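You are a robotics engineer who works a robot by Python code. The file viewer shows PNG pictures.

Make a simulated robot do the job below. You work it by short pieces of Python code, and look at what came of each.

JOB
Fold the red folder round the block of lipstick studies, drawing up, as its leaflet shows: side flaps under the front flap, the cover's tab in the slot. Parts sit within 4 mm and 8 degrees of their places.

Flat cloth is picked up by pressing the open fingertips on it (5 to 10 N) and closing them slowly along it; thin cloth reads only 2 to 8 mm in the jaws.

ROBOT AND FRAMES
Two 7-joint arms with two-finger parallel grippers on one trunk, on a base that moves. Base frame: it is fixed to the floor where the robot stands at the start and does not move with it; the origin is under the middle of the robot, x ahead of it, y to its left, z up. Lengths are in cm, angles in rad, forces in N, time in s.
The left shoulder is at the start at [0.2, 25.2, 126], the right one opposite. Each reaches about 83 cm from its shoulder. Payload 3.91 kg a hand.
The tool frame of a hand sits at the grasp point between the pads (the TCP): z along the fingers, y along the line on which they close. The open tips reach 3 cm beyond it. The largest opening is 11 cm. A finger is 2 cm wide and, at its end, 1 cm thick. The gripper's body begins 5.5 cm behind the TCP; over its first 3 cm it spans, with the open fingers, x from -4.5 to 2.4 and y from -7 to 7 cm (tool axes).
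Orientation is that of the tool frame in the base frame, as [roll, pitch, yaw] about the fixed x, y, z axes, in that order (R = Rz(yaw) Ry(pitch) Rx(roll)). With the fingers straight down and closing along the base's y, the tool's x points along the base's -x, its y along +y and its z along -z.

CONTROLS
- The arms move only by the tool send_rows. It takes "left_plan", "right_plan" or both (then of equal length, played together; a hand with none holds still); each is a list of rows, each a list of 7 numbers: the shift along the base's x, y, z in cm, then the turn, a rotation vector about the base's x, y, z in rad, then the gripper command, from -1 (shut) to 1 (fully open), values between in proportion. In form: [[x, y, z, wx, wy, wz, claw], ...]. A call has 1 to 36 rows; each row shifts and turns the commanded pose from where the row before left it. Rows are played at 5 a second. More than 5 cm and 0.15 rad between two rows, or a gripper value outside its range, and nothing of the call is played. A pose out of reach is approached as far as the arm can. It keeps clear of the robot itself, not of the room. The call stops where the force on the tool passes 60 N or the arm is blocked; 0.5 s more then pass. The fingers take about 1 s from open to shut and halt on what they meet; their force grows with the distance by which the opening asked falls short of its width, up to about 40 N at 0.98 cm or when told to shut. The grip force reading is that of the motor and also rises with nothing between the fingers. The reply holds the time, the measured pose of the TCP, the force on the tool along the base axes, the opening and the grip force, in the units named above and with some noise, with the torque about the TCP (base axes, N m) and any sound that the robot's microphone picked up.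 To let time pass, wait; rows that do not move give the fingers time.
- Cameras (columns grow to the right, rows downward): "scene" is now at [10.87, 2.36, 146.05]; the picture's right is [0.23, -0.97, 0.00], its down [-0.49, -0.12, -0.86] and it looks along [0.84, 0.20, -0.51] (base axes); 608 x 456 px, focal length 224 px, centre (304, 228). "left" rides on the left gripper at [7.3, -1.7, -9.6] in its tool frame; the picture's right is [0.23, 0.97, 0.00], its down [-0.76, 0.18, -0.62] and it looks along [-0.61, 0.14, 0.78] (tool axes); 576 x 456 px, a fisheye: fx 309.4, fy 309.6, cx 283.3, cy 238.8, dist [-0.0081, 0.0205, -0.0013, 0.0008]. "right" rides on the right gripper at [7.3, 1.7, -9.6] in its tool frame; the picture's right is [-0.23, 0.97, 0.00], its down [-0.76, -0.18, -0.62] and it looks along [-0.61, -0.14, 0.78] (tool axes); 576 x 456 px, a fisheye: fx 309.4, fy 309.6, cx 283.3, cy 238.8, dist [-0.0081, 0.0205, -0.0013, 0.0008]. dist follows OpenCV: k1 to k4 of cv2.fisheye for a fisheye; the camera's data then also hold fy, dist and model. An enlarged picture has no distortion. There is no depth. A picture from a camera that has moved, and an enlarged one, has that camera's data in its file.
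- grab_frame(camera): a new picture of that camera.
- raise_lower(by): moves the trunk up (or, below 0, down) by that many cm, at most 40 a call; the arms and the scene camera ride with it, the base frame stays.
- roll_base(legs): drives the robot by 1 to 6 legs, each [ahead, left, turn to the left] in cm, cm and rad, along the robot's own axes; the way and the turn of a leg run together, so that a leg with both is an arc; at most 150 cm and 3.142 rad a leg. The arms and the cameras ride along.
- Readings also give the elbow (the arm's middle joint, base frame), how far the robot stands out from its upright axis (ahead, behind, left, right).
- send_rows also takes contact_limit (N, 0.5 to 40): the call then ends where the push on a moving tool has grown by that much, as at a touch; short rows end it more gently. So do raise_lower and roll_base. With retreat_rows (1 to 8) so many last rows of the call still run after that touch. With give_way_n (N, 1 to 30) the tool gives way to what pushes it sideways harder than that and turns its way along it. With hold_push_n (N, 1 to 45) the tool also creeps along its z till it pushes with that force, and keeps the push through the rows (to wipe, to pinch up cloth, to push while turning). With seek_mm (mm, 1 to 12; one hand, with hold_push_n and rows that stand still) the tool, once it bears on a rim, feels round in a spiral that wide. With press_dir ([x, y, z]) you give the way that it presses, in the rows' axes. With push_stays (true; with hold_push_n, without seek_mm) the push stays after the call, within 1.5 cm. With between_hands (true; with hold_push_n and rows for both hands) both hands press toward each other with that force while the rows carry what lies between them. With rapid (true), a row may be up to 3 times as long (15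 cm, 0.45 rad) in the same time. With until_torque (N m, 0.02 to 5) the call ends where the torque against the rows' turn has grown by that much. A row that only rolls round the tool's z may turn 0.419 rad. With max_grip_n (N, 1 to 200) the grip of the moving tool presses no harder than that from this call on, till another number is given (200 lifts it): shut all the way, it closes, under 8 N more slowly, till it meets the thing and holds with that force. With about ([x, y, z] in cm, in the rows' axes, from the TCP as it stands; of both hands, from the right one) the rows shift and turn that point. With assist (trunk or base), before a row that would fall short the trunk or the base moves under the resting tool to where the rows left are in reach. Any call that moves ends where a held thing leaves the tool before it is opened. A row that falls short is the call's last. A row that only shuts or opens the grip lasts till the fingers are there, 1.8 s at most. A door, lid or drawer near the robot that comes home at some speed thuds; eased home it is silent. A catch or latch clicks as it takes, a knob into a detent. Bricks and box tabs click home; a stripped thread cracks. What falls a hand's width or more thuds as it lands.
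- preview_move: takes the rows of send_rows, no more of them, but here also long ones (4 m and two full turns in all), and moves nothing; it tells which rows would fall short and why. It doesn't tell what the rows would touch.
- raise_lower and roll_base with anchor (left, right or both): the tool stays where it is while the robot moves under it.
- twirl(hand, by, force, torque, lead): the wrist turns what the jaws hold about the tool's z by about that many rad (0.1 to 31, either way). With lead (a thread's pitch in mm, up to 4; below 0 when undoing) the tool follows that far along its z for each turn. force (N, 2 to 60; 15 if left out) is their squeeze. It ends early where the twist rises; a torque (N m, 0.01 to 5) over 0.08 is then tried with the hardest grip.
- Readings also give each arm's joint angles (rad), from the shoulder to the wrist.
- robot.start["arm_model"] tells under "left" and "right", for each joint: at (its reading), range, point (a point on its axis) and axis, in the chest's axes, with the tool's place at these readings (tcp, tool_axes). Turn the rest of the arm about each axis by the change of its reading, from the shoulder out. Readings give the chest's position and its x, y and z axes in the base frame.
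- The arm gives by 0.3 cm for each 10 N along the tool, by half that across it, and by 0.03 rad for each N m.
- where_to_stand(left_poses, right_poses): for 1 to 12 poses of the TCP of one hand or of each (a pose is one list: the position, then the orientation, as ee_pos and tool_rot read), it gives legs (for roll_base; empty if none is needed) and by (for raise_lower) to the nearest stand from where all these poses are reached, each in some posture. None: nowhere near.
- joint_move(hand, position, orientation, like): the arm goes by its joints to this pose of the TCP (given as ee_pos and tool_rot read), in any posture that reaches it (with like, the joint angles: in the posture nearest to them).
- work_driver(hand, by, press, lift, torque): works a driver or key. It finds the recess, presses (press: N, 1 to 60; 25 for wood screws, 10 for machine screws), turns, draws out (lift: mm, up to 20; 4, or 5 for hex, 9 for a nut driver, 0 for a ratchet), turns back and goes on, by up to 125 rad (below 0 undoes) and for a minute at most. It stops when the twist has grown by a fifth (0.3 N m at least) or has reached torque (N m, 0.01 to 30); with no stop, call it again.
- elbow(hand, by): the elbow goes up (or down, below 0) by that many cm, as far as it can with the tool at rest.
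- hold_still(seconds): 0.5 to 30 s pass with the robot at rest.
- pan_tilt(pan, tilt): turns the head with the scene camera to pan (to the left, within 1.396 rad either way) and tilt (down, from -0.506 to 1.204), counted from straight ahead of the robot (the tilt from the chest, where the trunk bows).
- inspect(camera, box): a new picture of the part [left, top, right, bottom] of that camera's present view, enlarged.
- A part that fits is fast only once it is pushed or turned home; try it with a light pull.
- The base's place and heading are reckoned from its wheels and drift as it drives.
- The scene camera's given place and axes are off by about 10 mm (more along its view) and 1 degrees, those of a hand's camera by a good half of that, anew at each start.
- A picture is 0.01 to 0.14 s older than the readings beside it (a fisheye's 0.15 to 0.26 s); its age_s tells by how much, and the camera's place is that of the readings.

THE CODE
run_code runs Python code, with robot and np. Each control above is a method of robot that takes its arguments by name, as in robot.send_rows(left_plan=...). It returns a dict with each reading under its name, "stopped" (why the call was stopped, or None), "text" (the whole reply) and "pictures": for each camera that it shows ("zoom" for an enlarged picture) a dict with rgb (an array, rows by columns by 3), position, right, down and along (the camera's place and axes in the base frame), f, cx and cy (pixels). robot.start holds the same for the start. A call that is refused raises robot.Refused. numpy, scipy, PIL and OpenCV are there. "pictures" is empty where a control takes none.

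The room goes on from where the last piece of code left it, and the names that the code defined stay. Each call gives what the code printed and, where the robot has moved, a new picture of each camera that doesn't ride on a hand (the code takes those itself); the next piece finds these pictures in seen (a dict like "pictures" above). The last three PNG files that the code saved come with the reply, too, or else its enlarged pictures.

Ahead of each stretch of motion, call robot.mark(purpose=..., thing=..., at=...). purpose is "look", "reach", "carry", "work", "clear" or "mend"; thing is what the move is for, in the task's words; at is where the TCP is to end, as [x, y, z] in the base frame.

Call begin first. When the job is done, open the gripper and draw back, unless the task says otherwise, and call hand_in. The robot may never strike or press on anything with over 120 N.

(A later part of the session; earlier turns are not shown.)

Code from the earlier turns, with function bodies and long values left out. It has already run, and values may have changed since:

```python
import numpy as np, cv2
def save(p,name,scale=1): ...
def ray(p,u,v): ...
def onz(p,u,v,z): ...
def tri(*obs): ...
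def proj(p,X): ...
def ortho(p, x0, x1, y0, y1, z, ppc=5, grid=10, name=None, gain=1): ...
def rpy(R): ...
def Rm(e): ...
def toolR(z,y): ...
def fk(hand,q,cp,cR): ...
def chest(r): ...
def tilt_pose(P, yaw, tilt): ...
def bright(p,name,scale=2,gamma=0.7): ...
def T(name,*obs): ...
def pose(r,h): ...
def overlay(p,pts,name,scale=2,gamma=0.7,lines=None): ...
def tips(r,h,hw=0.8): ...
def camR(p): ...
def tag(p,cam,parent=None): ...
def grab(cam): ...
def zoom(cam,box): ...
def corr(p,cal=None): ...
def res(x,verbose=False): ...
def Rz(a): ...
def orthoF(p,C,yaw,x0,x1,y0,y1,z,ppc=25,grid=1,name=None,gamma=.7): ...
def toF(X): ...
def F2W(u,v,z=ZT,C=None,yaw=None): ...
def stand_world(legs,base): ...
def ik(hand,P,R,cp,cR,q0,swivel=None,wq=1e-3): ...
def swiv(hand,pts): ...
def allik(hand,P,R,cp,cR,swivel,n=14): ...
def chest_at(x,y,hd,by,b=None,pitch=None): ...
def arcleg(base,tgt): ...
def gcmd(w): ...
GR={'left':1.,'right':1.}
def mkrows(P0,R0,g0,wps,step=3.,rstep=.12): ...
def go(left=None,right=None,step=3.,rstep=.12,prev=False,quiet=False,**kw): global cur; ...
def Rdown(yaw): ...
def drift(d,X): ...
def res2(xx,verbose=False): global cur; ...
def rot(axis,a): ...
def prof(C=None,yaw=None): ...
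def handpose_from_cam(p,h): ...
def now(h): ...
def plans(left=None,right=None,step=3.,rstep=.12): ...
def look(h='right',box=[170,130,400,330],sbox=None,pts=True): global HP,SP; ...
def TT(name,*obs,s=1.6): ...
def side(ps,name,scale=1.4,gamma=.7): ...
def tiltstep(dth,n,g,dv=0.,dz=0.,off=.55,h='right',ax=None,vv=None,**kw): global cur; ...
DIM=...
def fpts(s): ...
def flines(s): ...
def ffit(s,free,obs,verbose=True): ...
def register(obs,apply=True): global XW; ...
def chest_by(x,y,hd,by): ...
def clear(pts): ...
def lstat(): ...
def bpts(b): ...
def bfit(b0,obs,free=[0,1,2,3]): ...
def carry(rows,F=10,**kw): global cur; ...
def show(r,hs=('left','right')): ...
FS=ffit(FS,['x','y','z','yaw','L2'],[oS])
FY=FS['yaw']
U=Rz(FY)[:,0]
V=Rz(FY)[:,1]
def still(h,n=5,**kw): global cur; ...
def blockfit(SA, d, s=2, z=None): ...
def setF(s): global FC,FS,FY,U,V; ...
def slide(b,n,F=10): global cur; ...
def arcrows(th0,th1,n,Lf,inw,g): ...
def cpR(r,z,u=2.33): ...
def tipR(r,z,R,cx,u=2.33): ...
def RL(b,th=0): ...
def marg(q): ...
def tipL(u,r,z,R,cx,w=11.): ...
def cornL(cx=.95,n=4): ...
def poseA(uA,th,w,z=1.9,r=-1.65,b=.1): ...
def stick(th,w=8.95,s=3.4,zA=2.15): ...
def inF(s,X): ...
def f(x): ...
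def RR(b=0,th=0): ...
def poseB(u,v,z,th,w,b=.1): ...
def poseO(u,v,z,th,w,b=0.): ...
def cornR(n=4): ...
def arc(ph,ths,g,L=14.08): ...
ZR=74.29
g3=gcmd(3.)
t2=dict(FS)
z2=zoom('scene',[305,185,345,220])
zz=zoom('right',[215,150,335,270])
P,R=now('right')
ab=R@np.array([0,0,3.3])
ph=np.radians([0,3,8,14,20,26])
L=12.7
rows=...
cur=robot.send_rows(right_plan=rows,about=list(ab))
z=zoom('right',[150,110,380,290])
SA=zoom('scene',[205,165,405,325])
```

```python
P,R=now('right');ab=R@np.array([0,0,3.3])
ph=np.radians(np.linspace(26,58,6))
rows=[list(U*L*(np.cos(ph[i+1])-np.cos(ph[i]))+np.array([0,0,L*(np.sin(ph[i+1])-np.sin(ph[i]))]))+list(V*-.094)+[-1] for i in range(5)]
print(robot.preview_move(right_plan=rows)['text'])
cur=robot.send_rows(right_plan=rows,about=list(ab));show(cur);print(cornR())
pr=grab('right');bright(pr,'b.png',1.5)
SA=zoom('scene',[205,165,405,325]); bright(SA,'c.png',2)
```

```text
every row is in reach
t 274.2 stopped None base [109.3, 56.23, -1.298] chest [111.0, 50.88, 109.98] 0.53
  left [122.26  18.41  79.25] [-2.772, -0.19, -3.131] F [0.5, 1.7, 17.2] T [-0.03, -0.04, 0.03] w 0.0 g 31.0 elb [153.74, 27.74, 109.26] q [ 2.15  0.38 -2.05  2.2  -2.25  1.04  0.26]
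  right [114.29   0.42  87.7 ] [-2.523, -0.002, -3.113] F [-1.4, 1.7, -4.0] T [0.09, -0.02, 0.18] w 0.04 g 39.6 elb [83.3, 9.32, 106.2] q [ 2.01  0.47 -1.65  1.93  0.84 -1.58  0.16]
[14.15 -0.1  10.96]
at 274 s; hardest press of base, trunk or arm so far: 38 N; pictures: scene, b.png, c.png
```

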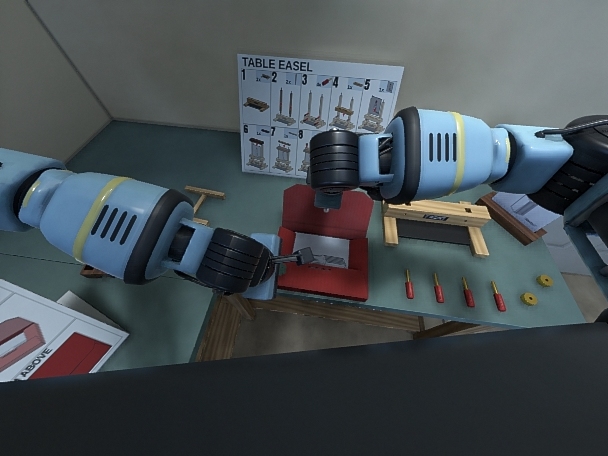

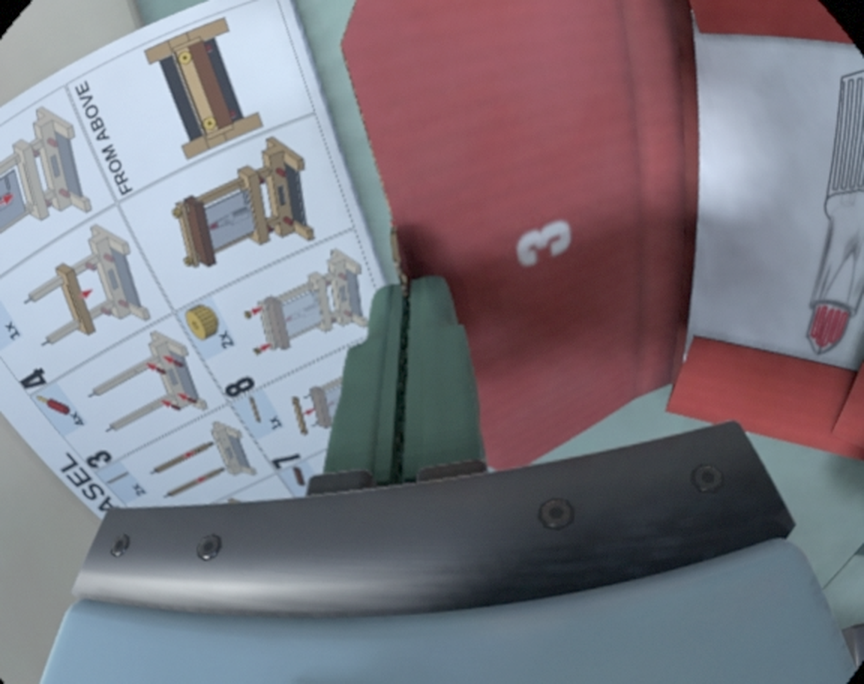

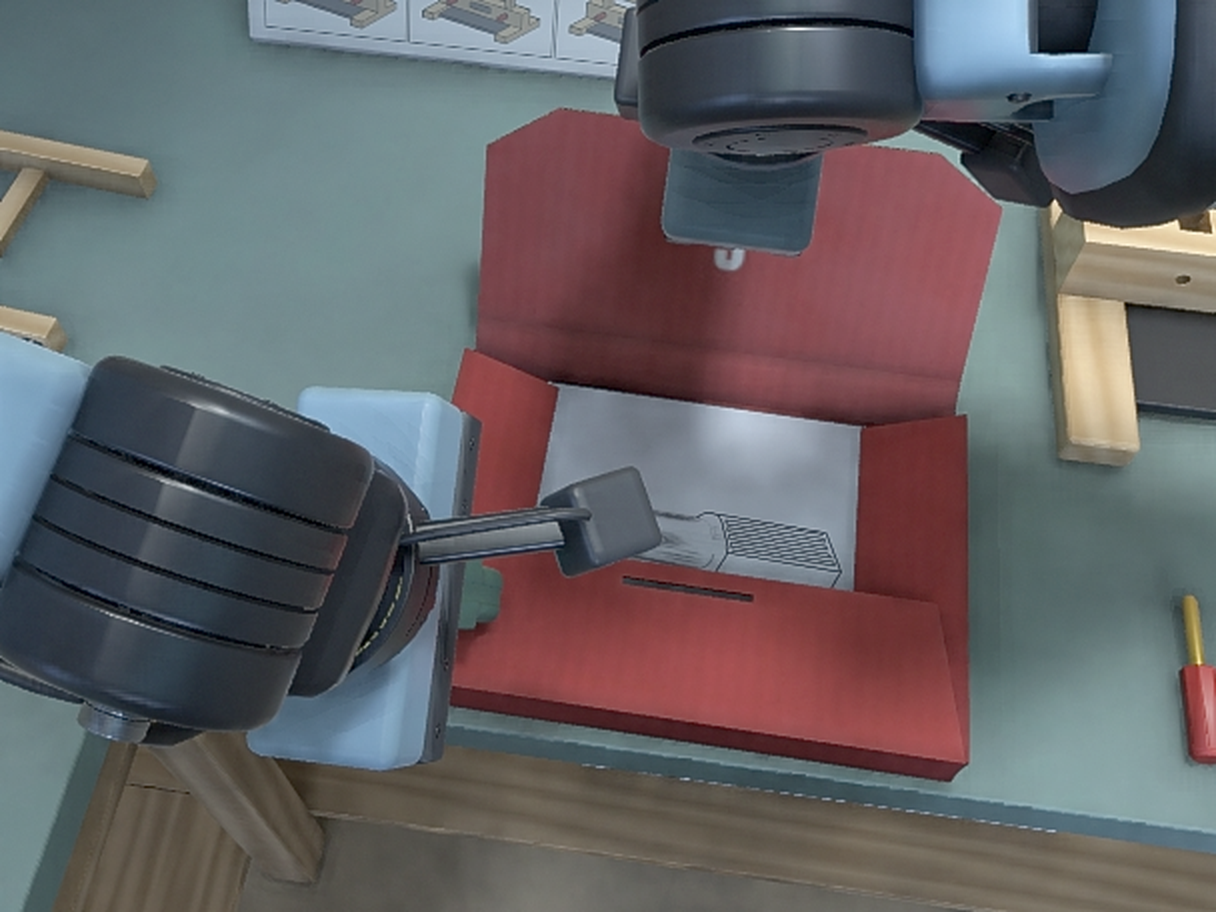

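```python
robot.mark(purpose='reach',thing='cover',at=list(map(float,poseO(19.4,0,5,.3,4.)[0])))
P,R=now('right');rad=U*np.cos(1.01)+np.array([0,0,np.sin(1.01)])
go(right=[(P-.15*rad,R,gcmd(1.2),1),(P+[0,0,.5]+U*.3,RR(0,-.58),gcmd(4.),2),(*poseO(19.6,0,10.6,.1,4.),gcmd(4.),6)],max_grip_n=200);print(cornR())
pr=grab('right');bright(pr,'b.png',2)
SA=zoom('scene',[205,165,405,325]); bright(SA,'c.png',2)
```

```text
t 276.5 stopped None base [109.3, 56.23, -1.298] chest [110.91, 50.89, 110.34] 0.527
  right [114.6   -5.12  87.96] [3.042, -0.006, -3.11] F [-0.1, -0.1, -0.2] T [0.0, 0.01, -0.03] w 3.96 g 0.1 elb [88.76, 9.07, 106.1] q [ 1.98  0.32 -1.45  1.17  1.52 -1.66 -0.49]
[19.63  0.08 10.58]
at 277 s; hardest press of base, trunk or arm so far: 38 N; pictures: scene, b.png, c.png
```

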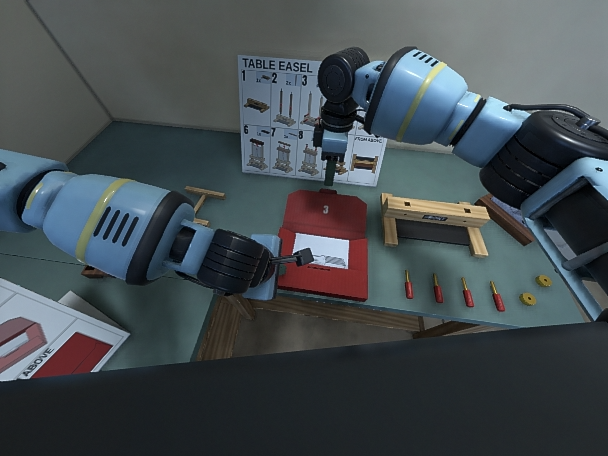

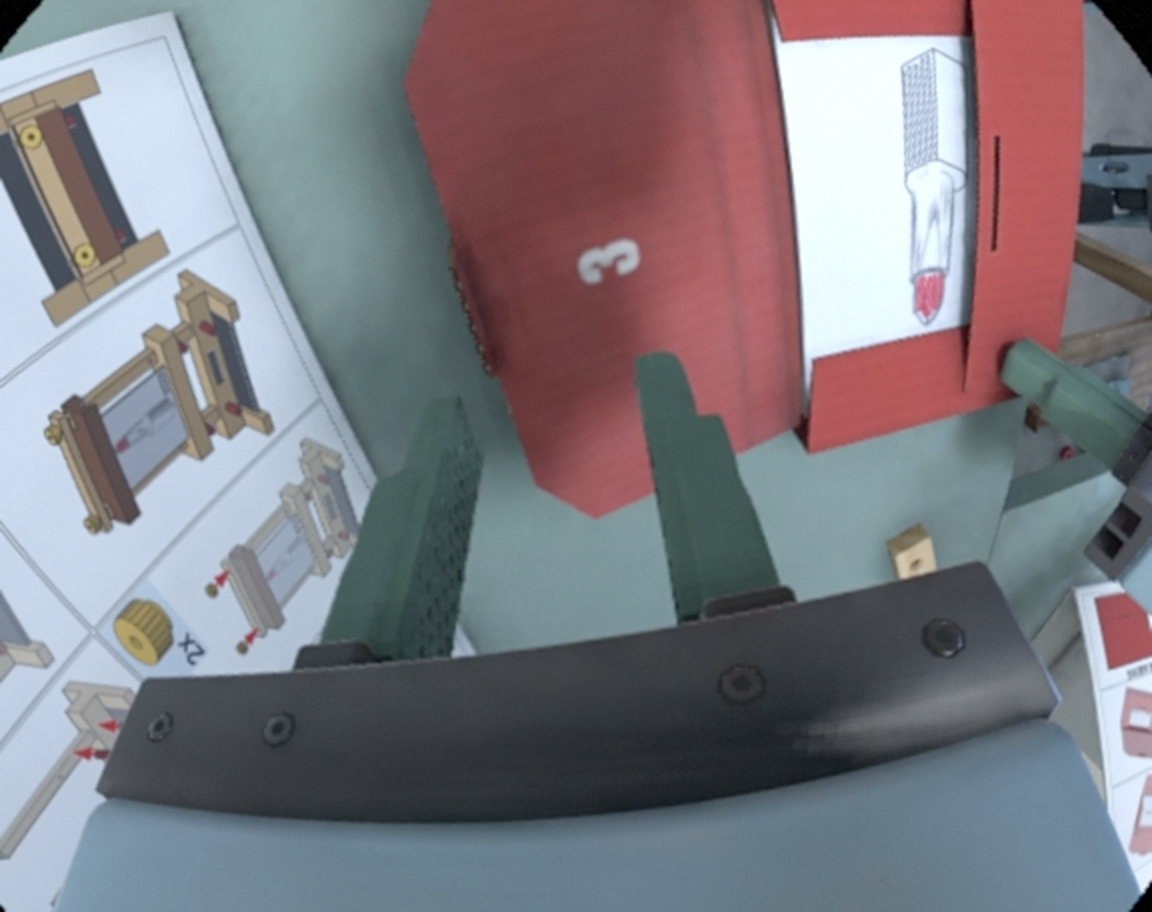

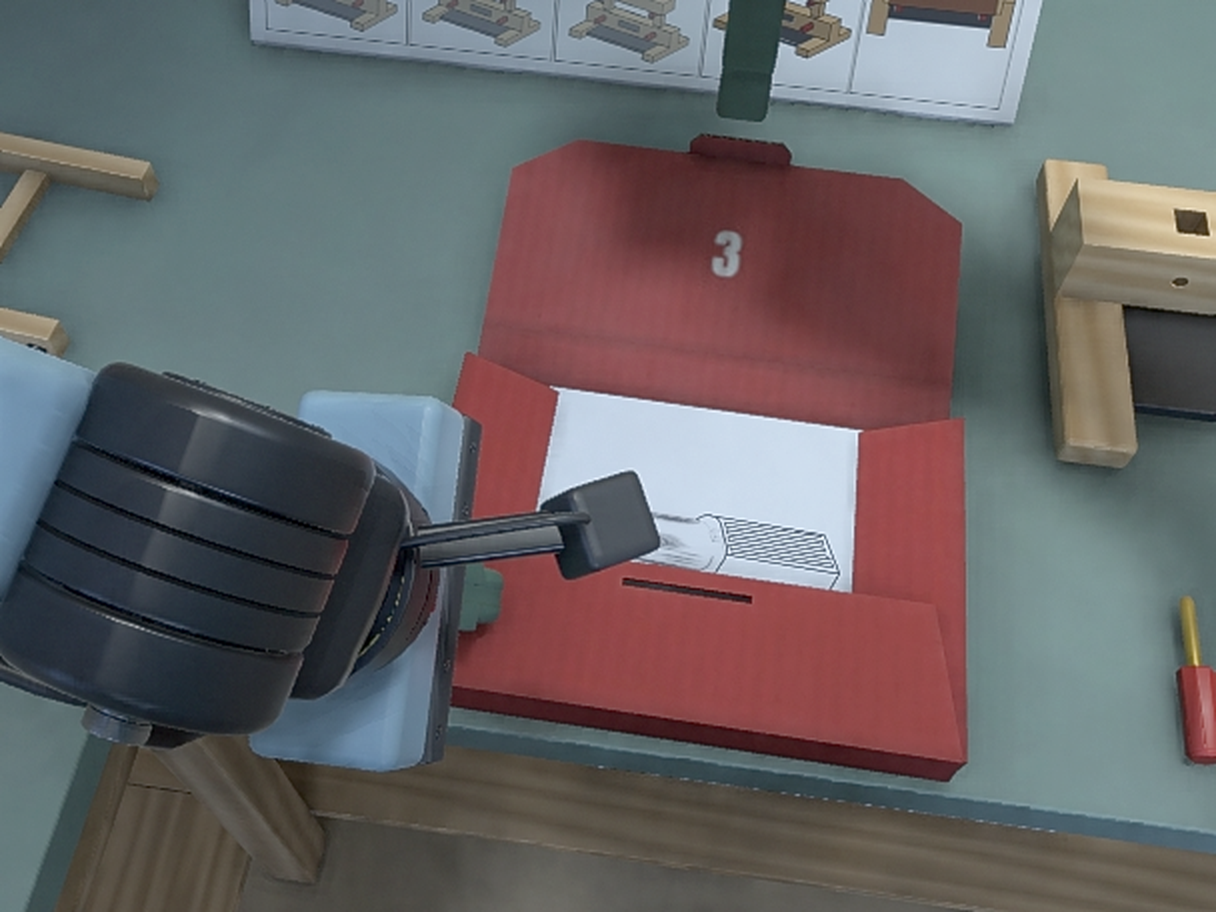

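```python
t=dict(FS);t['C1']=.3;t['C3']=1.2
t=ffit(t,['x','y','yaw','C1','C3'],[(SA,2,dict(FeR=(934,605),nRf=(949,780),Rhf=(966,762),Rhc=(962,420),Lhc=(466,354),slotL=(623,582),slotR=(752,600),CeR=(902,179),CsR=(961,223),CsL=(513,168),CeL=(578,141),TrR=(790,165),TrL=(690,153),TtR=(784,145),TtL=(701,136)))])
setF(t);RH=Rdown(FY+np.pi/2)
FR=dict(FS)
FR=ffit(FR,['x','y','z','C1','C3'],[(pr,2,dict(CeR=(406,82),CeL=(535,483),CsL=(596,518),TrL=(497,374),TtL=(486,372),TtR=(452,262),nLc=(795,430),slotL=(995,250),slotR=(998,136)))])
print(toF(np.array([FR['x'],FR['y'],FR['z']])));o=fpts(FR);print(toF(o['TrL']),toF(o['TtL']))
cp,cR=chest(cur);qr=np.array(cur['right_joint angles'])
for th in (.3,.4,.5):
    q,e_,pts=ik('right',*poseO(19.8,0,1.2,th,3.5),cp,cR,qr);print(th,'e%.2f'%e_,np.round(q,2),np.round(pts[3]),toF(pts[5]))
```

```text
{'x': 113.9, 'y': 12.87, 'yaw': -88.3, 'C1': 16.0, 'C3': 73.9} res [ 1. -1.  0. -3.  1.  0.  3. -1. -2. -3. -1.  1. -2.  2.  3.  1.  3.  2. -2.  0. -1. -1.  0.  1. -2.  0.  1.  1. -1. -1.]
{'x': 113.77, 'y': 13.12, 'z': 73.56, 'C1': 15.9, 'C3': 65.7} res [-1. -1.  2.  1. -1. -1.  1. -7.  2.  2. -1.  3. -8. -1.  2.  2.  3.  2.]
[-0.25 -0.12 -0.34]
[19.66  2.4   3.14] [19.86  1.93  4.49]
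0.3 e0.00 [ 1.85  0.15 -1.45  0.71  1.57 -1.65 -0.77] [ 94.  11. 102.] [24.63 -0.   23.12]
0.4 e0.00 [ 1.87 -0.01 -1.43  0.35  1.58 -1.73 -0.96] [ 99.  12. 102.] [26.75 -0.   22.53]
0.5 e1.31 [ 1.85 -0.08 -1.17  0.19  1.35 -1.8  -1.06] [101.  13. 102.] [27.26 -0.72 22.28]
at 277 s; hardest press of base, trunk or arm so far: 38 N; pictures: none, as the robot has not moved
```

```python
UC=7.43
def cov(ph,s,th,w,v=0.,b=0.,gap=0.):
    ph=np.radians(ph);E=np.array([UC+12.76*np.cos(ph),12.76*np.sin(ph)-.1])
    c=E-s*np.array([np.sin(th),np.cos(th)])+gap*np.array([np.cos(th),-np.sin(th)])
    return poseO(c[0],v,c[1],th,w,b)
g6=gcmd(6.)
wp=[(*cov(16,-2.2,.27,6,gap=.4),g6,3),(*cov(16,0,.3,6,gap=.6),g6,1),(*cov(16,2.8,.3,6,gap=.3),g6,3)]
go(right=wp,prev=True)
robot.mark(purpose='reach',thing='cover',at=list(map(float,wp[-1][0])))
go(right=wp);print(cornR())
z=zoom('right',[150,110,420,330]);bright(z,'b.png',1.2)
```

```text
every row is in reach
t 278.3 stopped None base [109.3, 56.23, -1.298] chest [110.91, 50.88, 110.38] 0.526
  right [114.27  -4.38  78.64] [2.847, -0.001, -3.113] F [-0.2, -2.3, 1.6] T [-0.07, 0.02, 0.02] w 5.99 g 1.6 elb [91.59, 10.24, 101.26] q [ 1.84  0.22 -1.47  0.89  1.58 -1.63 -0.67]
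[19.13 -0.19  0.82]
at 278 s; hardest press of base, trunk or arm so far: 38 N; pictures: scene, b.png
```

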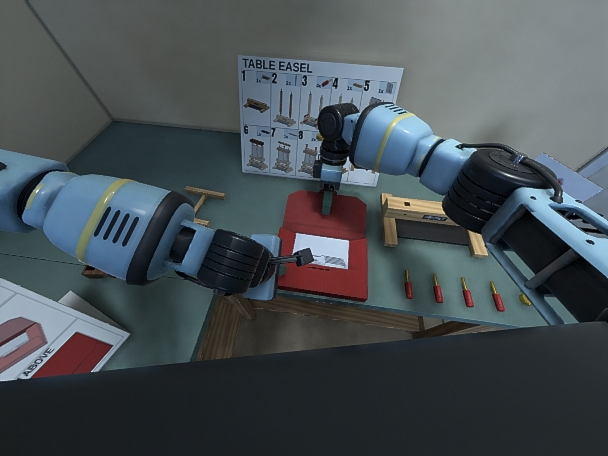

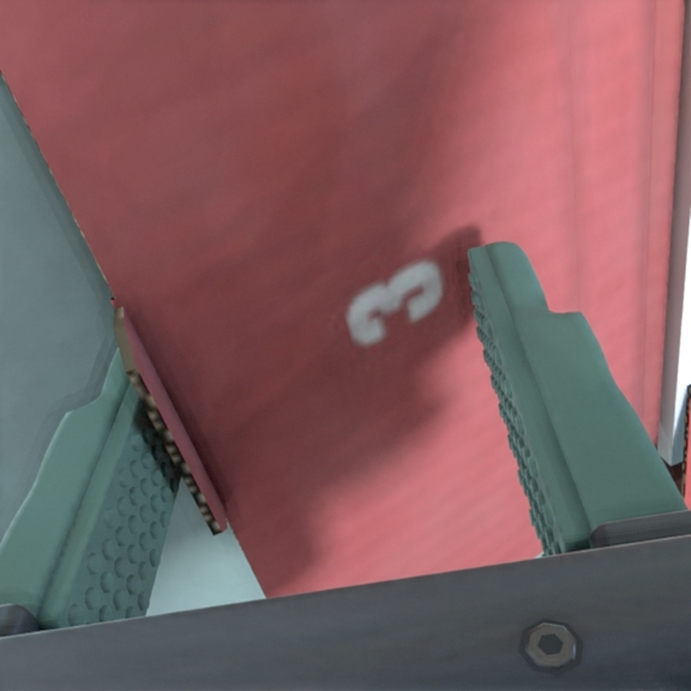

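```python
pr=grab('right');bright(pr,'b.png',2)
SA=zoom('scene',[205,165,405,325]); bright(SA,'c.png',2)
F2=ffit(FR,['C1','C3','x','y'],[(z,1.2,dict(TrR=(114,298),TrL=(228,523),TtL=(218,531),TtR=(135,372)))])
P,R=now('right');o=fpts(F2);print(R.T@(o['TrL']-P))
```

```text
{'C1': 18.1, 'C3': 71.9, 'x': 113.62, 'y': 13.03} res [  3.   4.  -7. -12.   5.  12.  -2.  -4.]
[-2.44 -2.76  0.57]
at 279 s; hardest press of base, trunk or arm so far: 38 N; pictures: b.png, c.png
```

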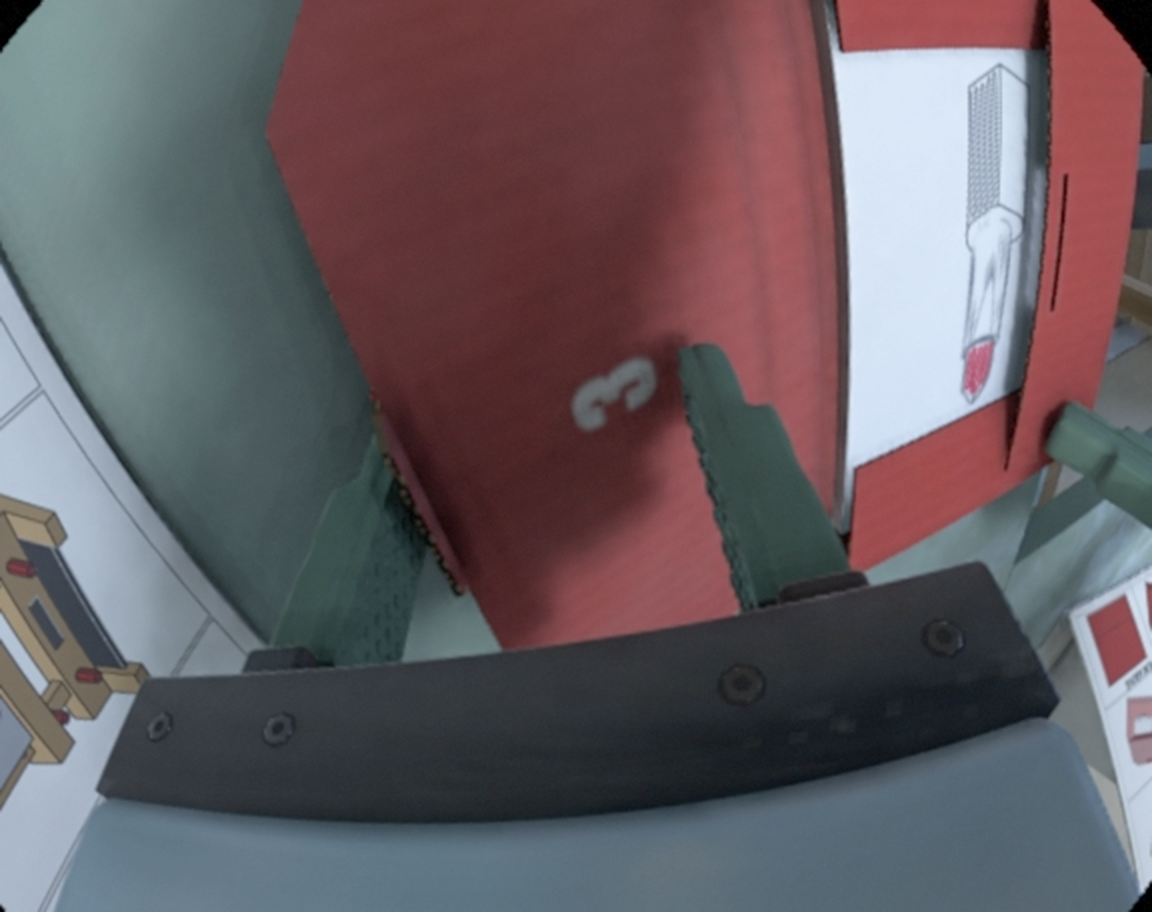

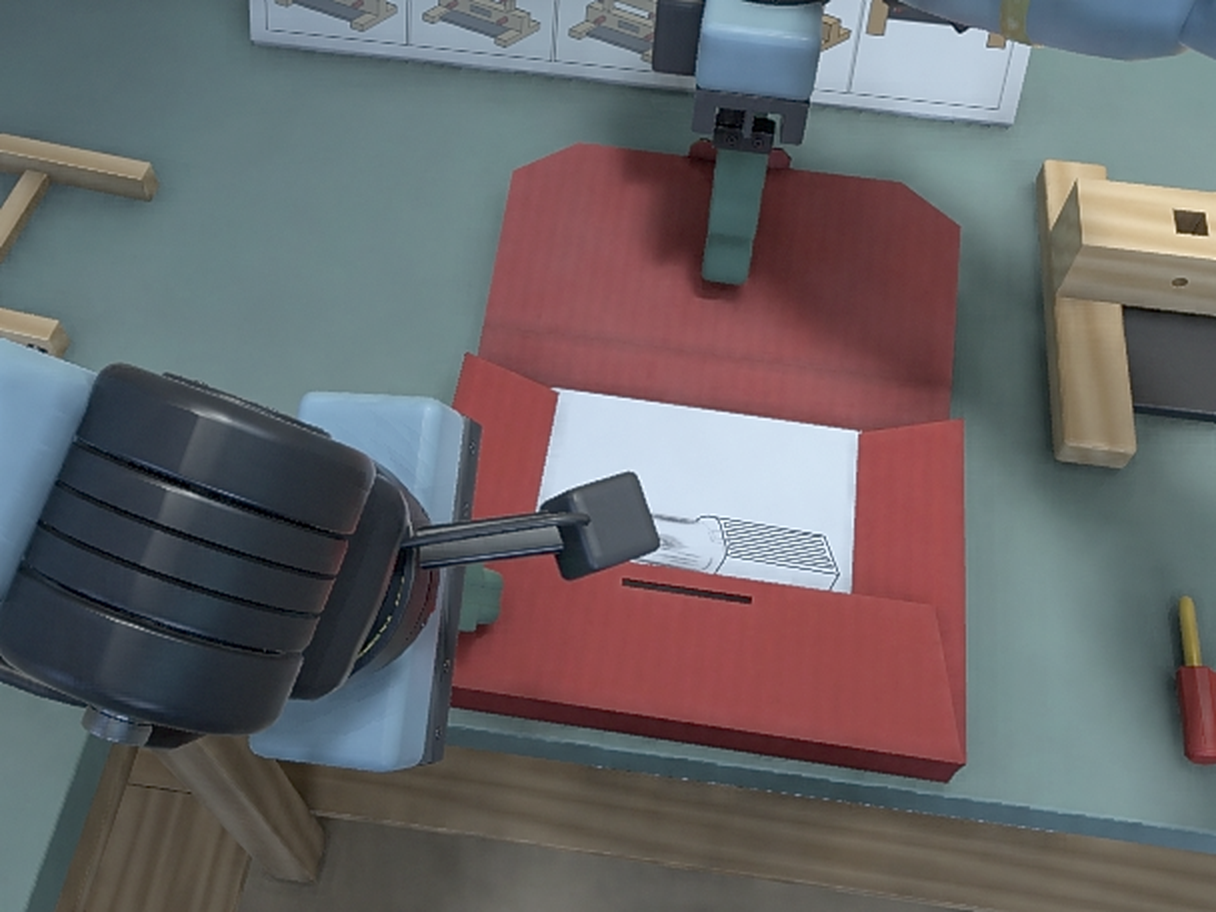

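```python
robot.mark(purpose='work',thing='cover',at=list(map(float,poseO(-.9,-5,2.8,0,3.5,.26)[0])))
wp=[(*cov(ph,s,th,6,v,gap=gp),g6,n) for ph,s,th,v,gp,n in ((21,2.25,.3,0,.2,2),(28,2.0,.3,0,.2,2),(35,1.9,.3,0,.18,2),(44,2.0,.27,0,.15,2),(55,2.2,.22,-.6,.1,2))]
go(right=wp,contact_limit=8);print(cornR())
if not cur['stopped']:
    wp=[(*cov(ph,s,th,w,v,b,gap=.05),gcmd(w),n) for ph,s,th,w,v,b,n in ((67,2.2,.16,5.5,-1.8,.05,2),(79,2.2,.08,5.,-3.1,.1,2),(90,2.2,0,4.5,-4.2,.15,2))]
    go(right=wp);print(cornR());show(cur,['left'])
pr=grab('right');bright(pr,'b.png',2)
SA=zoom('scene',[205,165,405,325]); bright(SA,'c.png',2)
```

```text
t 282.8 stopped None base [109.3, 56.23, -1.298] chest [110.91, 50.81, 110.19] 0.528
  right [114.     0.64  85.9 ] [2.92, -0.002, -3.112] F [0.2, -1.7, 0.2] T [-0.02, -0.01, 0.0] w 5.98 g 0.5 elb [86.4, 9.61, 104.21] q [ 1.93  0.39 -1.45  1.36  1.61 -1.67 -0.36]
[14.51 -0.39  7.98]
t 284.8 stopped None base [109.3, 56.23, -1.298] chest [110.96, 50.87, 110.1] 0.529
  right [109.49   7.79  87.53] [-3.139, 0.15, -3.112] F [1.3, -1.0, 1.0] T [0.0, -0.02, 0.02] w 4.5 g 0.8 elb [76.33, 11.25, 104.13] q [ 1.9   0.69 -1.42  1.98  1.45 -1.5  -0.05]
[ 7.25 -4.2  10.24]
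t 284.8 stopped None base [109.3, 56.23, -1.298] chest [110.96, 50.87, 110.1] 0.529
  left [122.26  18.44  79.21] [-2.772, -0.188, -3.132] F [0.1, 1.4, 17.3] T [-0.07, -0.09, 0.03] w 0.0 g 31.2 elb [153.63, 27.8, 109.02] q [ 2.14  0.38 -2.05  2.2  -2.26  1.04  0.26]
at 285 s; hardest press of base, trunk or arm so far: 38 N; pictures: scene, b.png, c.png
```

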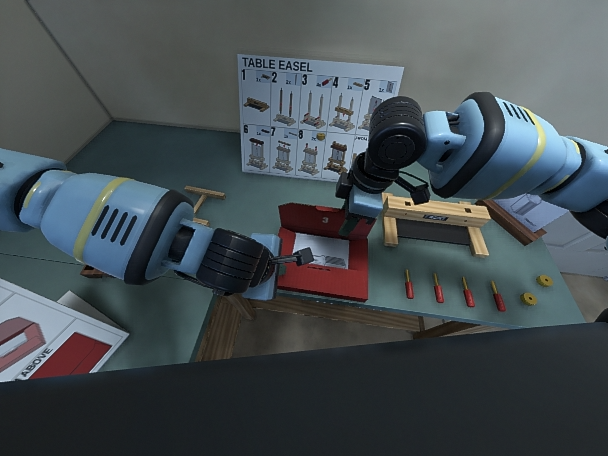

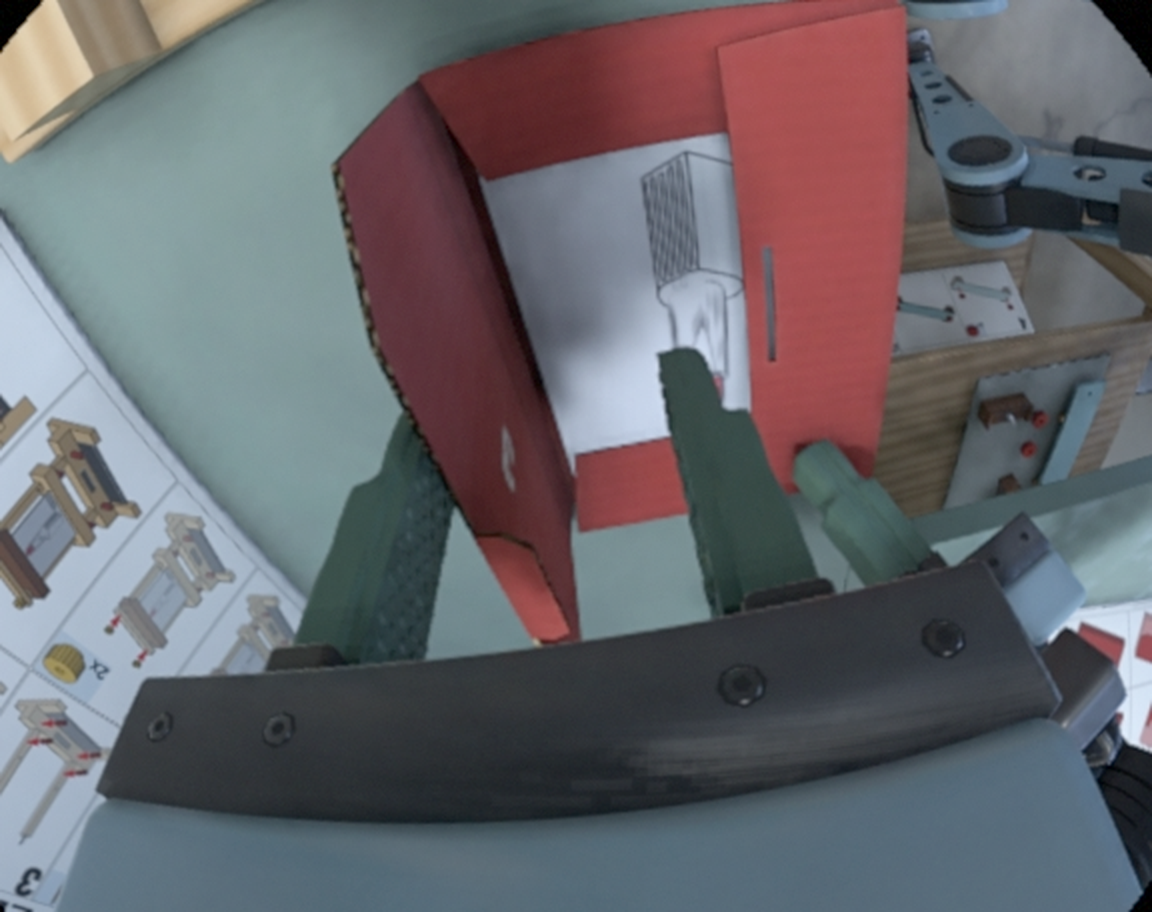

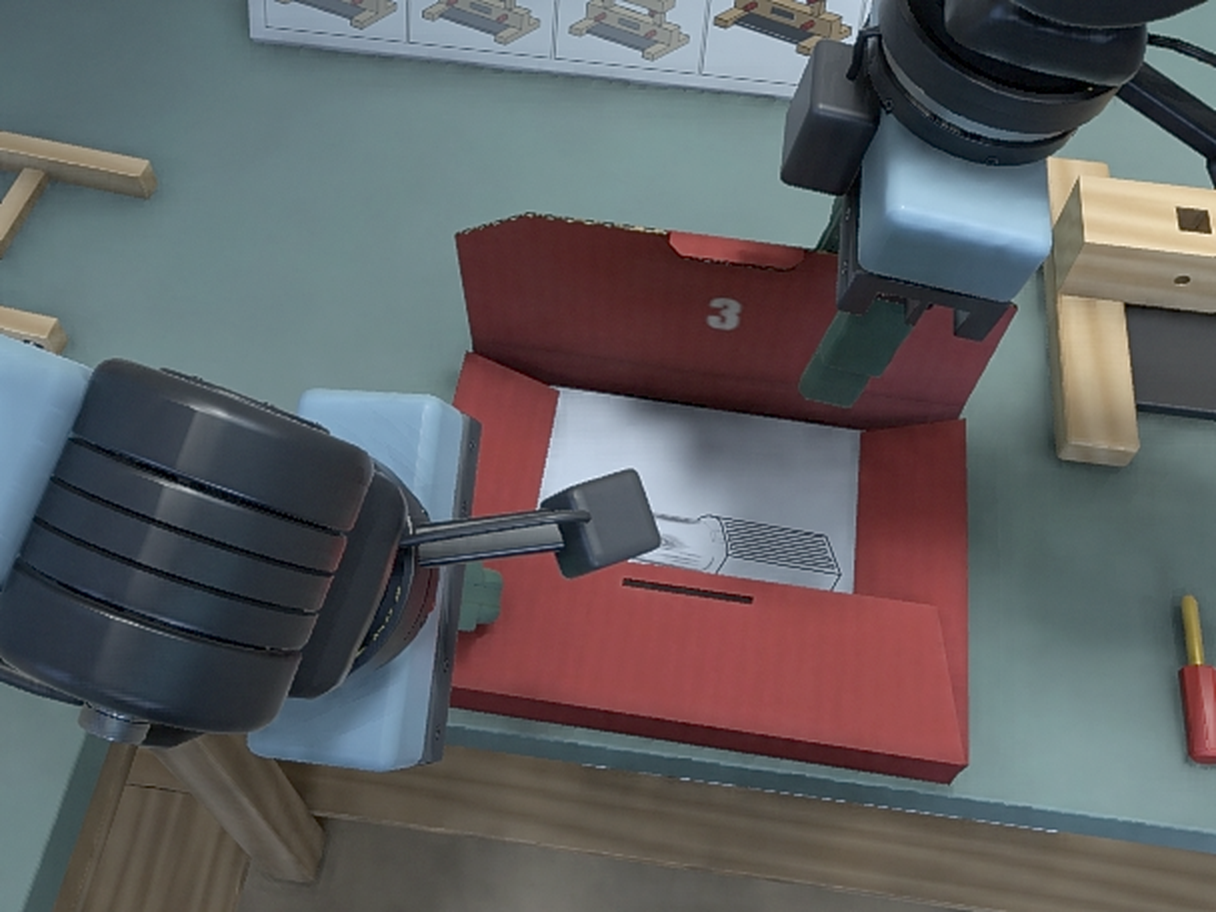

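```python
from scipy.spatial import cKDTree
def handpts(P,R,h):
    def box(a,b,n=(5,9,5)): return np.stack(np.meshgrid(*[np.linspace(a[i],b[i],n[i]) for i in range(3)]),-1).reshape(-1,3)
    s=1.7 if h=='right' else -1.7
    pts=[box([-2.4,-7,-10.5],[2.4,7,-5.5]),box([-4.5,-2,-11],[-2.4,2,-5.5]),box([6.5,s-1.9,-13],[10.3,s+1.9,-8.3]),box([2.4,s-1,-13],[7,s+1,-11]),box([-1,-3,-5.5],[1,3,3])]
    a=np.linspace(0,6.28,16)
    for z in np.linspace(-10.5,-27,9):
        r=4.3 if z>-16 else 6;pts.append(np.c_[r*np.cos(a),r*np.sin(a),np.full(16,z)])
    return np.concatenate(pts)@R.T+P
def gap(Pr,Rr,Pl=None,Rl=None):
    if Pl is None: Pl,Rl=now('left')
    return cKDTree(handpts(Pl,Rl,'left')).query(handpts(Pr,Rr,'right'))[0].min()
def cov2(dr,d,v=-5.3,b=.26,w=4.,th=0.,du=0.):
    a=np.radians(dr);u=UC+.05+d*np.cos(a)+.07*np.sin(a)+du;z=2.62+d*np.sin(a)-.07*np.cos(a)+.95*np.sin(b)*(-np.cos(a))
    return poseO(u,v,z,th,w,b)
wp=[(*cov2(dr,d,v,b),gcmd(4.),n) for dr,d,v,b,n in ((104,7.9,-4.8,.2,2),(118,8.0,-5.3,.26,2),(133,8.2,-5.3,.26,2),(148,8.4,-5.3,.26,2),(160,8.5,-5.3,.26,2))]
print([round(gap(a[0],a[1]),1) for a in wp], gap(*cov2(180,8.5)))
go(right=wp,prev=True)
```

```text
[np.float64(5.7), np.float64(6.0), np.float64(5.3), np.float64(3.9), np.float64(3.6)] 4.229402471489414
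every row is in reach
at 285 s; hardest press of base, trunk or arm so far: 38 N; pictures: scene
```

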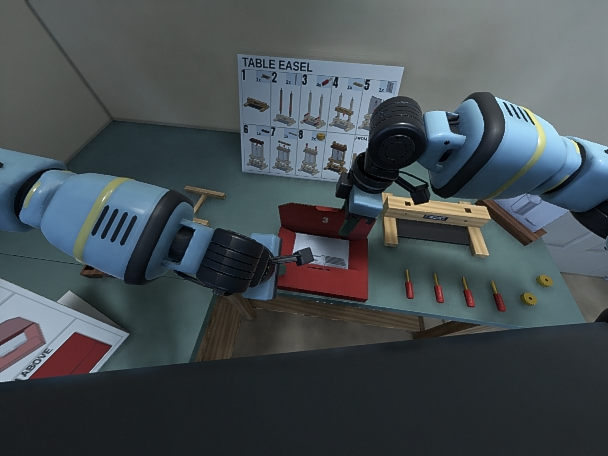

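```python
go(right=wp,contact_limit=9);print(cornR())
still('left',4,hold_push_n=6,press_dir=[0,0,-1],push_stays=True)
pr=grab('right');bright(pr,'b.png',2)
pl=grab('left');bright(pl,'a.png',2)
SA=zoom('scene',[235,205,395,325]); bright(SA,'c.png',2)
```

```text
t 289.1 stopped None base [109.3, 56.23, -1.298] chest [111.09, 50.83, 110.26] 0.527
  right [107.88  15.04  83.13] [3.136, 0.256, -3.116] F [0.6, -1.3, 1.1] T [-0.04, -0.04, 0.01] w 4.02 g 0.6 elb [71.96, 13.5, 101.2] q [ 1.75  0.81 -1.46  2.26  1.27 -1.35  0.1 ]
[-0.46 -5.21  6.05]
t 290.1 stopped None base [109.3, 56.23, -1.298] chest [111.09, 50.8, 110.26] 0.527
  left [122.4   18.45  79.45] [-2.776, -0.189, -3.131] F [-1.7, -0.8, 8.4] T [-0.03, -0.01, 0.01] w 0.0 g 30.5 elb [153.79, 27.74, 109.49] q [ 2.14  0.38 -2.05  2.19 -2.25  1.04  0.26]
at 290 s; hardest press of base, trunk or arm so far: 38 N; pictures: scene, b.png, a.png, c.png
```

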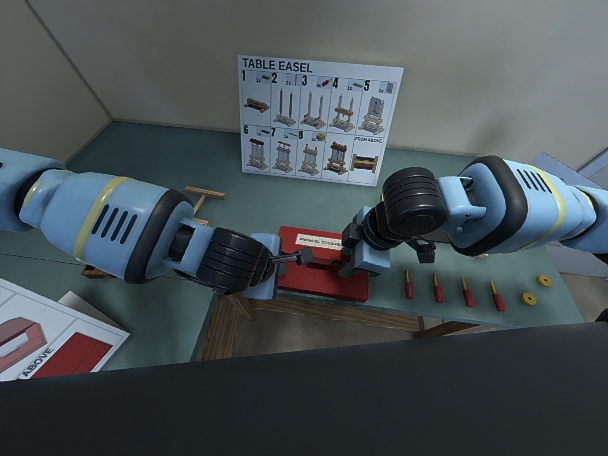

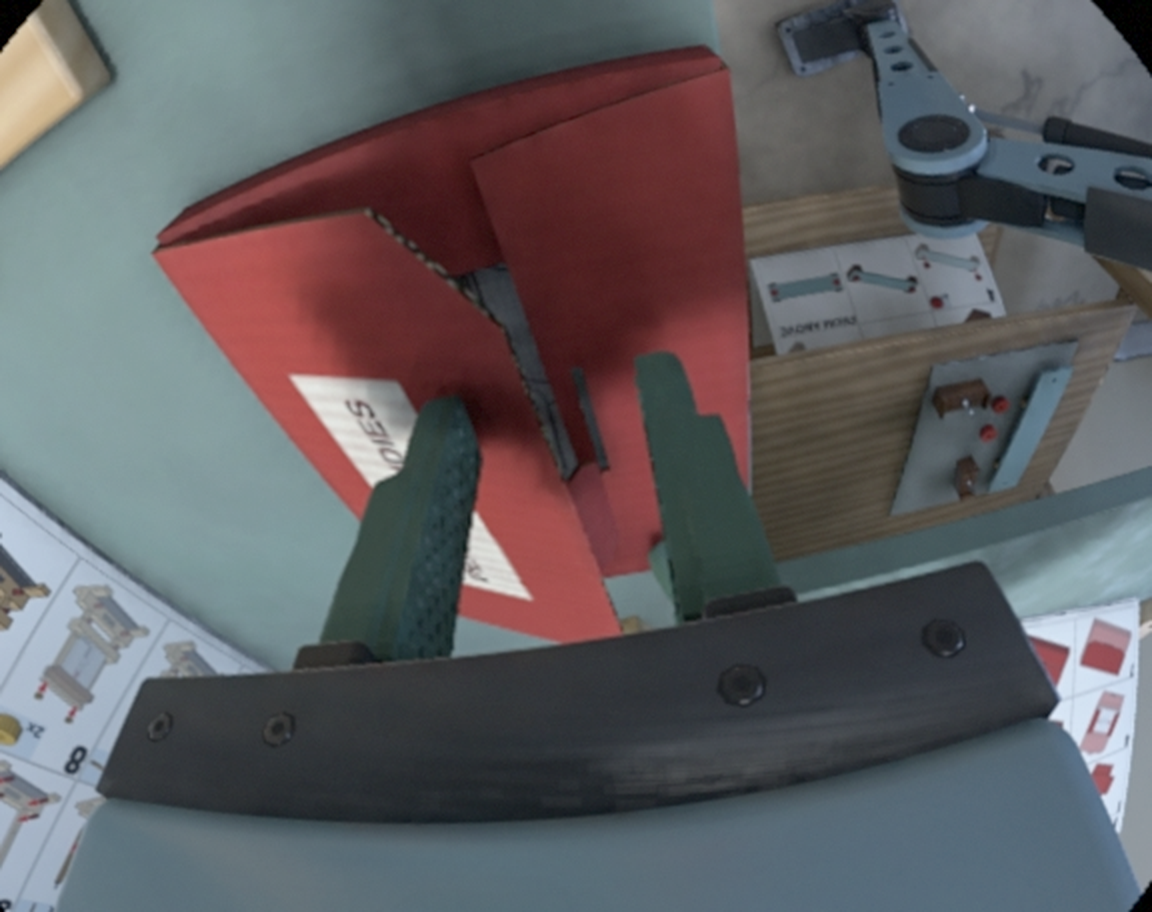

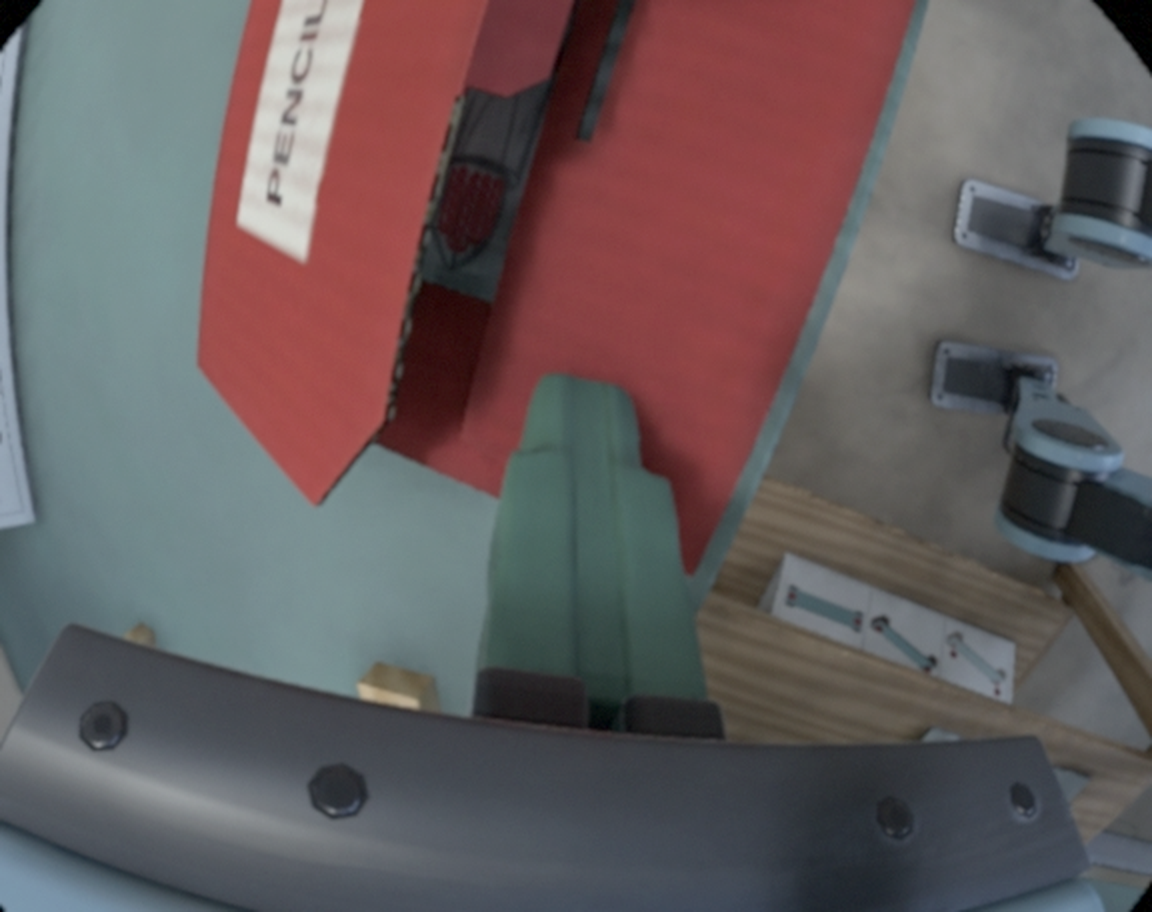

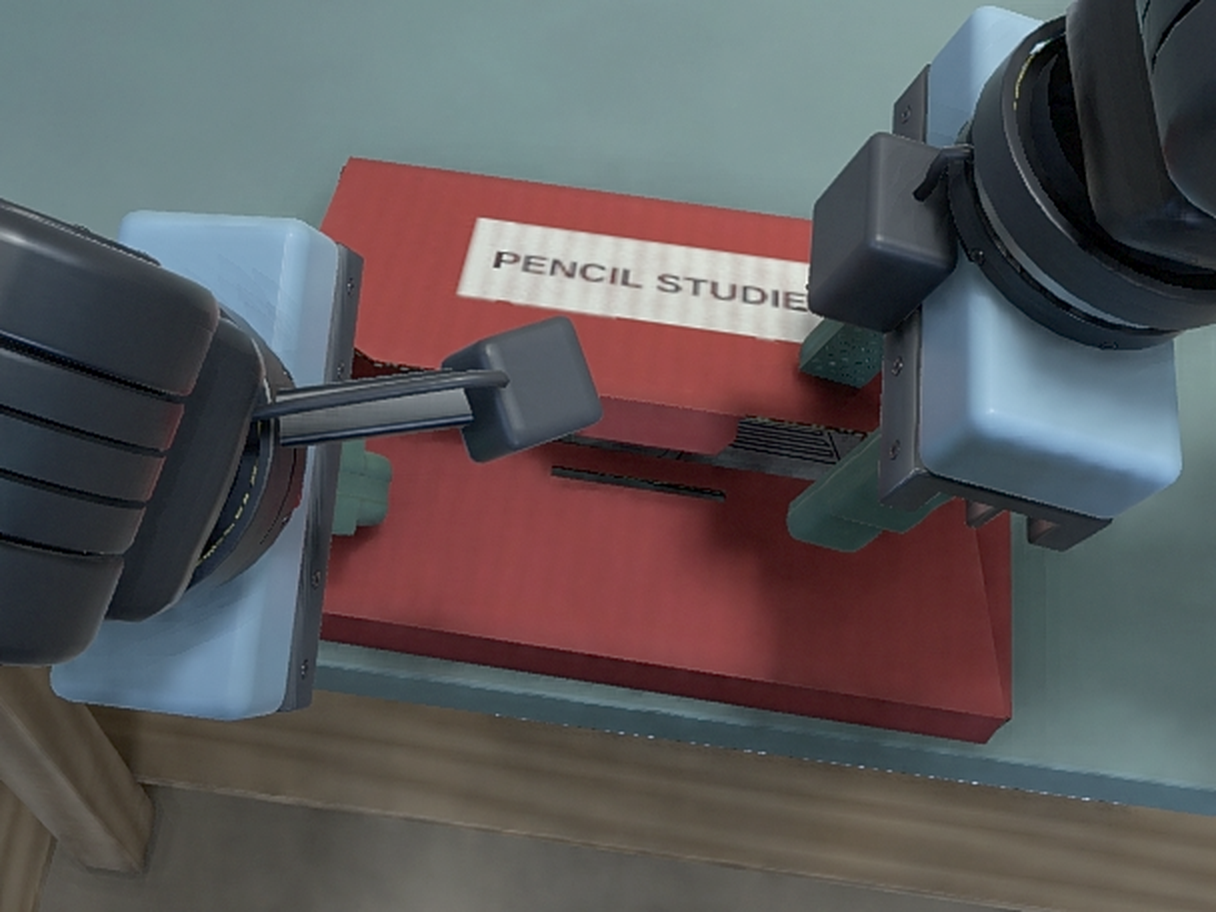

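```python
import inspect as _i
pz=zoom('scene',[235,205,395,325]);bright(pz,'a.png',1.5)
pl=grab('left');bright(pl,'b.png',1.7)
pr=grab('right');bright(pr,'c.png',1.7)
print(FS, DIM, cornR(), cur['right_gripper_width'], GR)
print(cur['text'])
```

```text
{'x': 113.89962368211485, 'y': 12.874501634338005, 'z': 73.9074497505101, 'yaw': -1.541585246848706, 'L1': 1.4760737994998152, 'L2': 1.6849783028985814, 'R1': 1.4754369699020935, 'R2': 1.6602328570238007, 'F1': 1.4669547098521785, 'F2': 1.674283265535759, 'C1': 0.2799840858474177, 'C2': 0, 'C3': 1.2902481702526252} {'bu': 7.68, 'bv': 11.12, 'sw': 2.0, 'sf': 4.47, 'su': 6.85, 'fw': 2.35, 'ff': 6.37, 'fv': 9.97, 'slot': 5.3, 'cw': 2.62, 'cf': 10.1, 'cf0': 8.1, 'cv': 8.1, 'tab': 1.36} [-0.4  -5.38  5.96] 4.01 {'left': -1.0000000000000002, 'right': -0.2727272727272727}
t: 290.1
left_ee_pos: [122.4, 18.45, 79.45]
left_tool_rot: [-2.776, -0.189, -3.131]
left_contact_force: [-1.7, -0.8, 8.4]
left_mean force: [-0.93, -0.54, 10.69]
left_still pressing with: 6
left_wrist_torque: [-0.03, -0.01, 0.01]
left_gripper_width: 0.0
left_grasp_force: 30.5
left_joint angles: [2.14, 0.379, -2.047, 2.194, -2.251, 1.04, 0.255]
left_elbow: [153.79, 27.74, 109.49]
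right_ee_pos: [107.99, 14.86, 83.08]
right_tool_rot: [3.136, 0.256, -3.116]
right_contact_force: [-0.4, 0.6, 1.2]
right_mean force: [0.14, -0.11, 1.3]
right_wrist_torque: [0.02, 0.04, 0.0]
right_gripper_width: 4.01
right_grasp_force: 0.0
right_joint angles: [1.751, 0.812, -1.461, 2.258, 1.274, -1.354, 0.101]
right_elbow: [71.96, 13.5, 101.2]
left joints allow a turn about the tool's z of: [4.014, -3.84]
trunk travel left (down, up): [-35.6, 15.8]
robot x, y, heading: [109.3, 56.23, -1.298]
stands out: [45.5, 30.5, 42.1, 54.0]
chest position: [111.09, 50.8, 110.26]
chest axes: [[0.231, -0.8328, -0.5031], [0.9636, 0.2673, 0.0001], [0.1344, -0.4848, 0.8642]]
head pan, tilt: [-0.099, 1.0]
hardest press of base, trunk or arm so far: 38 N
stops so far: 1
at 290 s; hardest press of base, trunk or arm so far: 38 N; pictures: a.png, b.png, c.png
```

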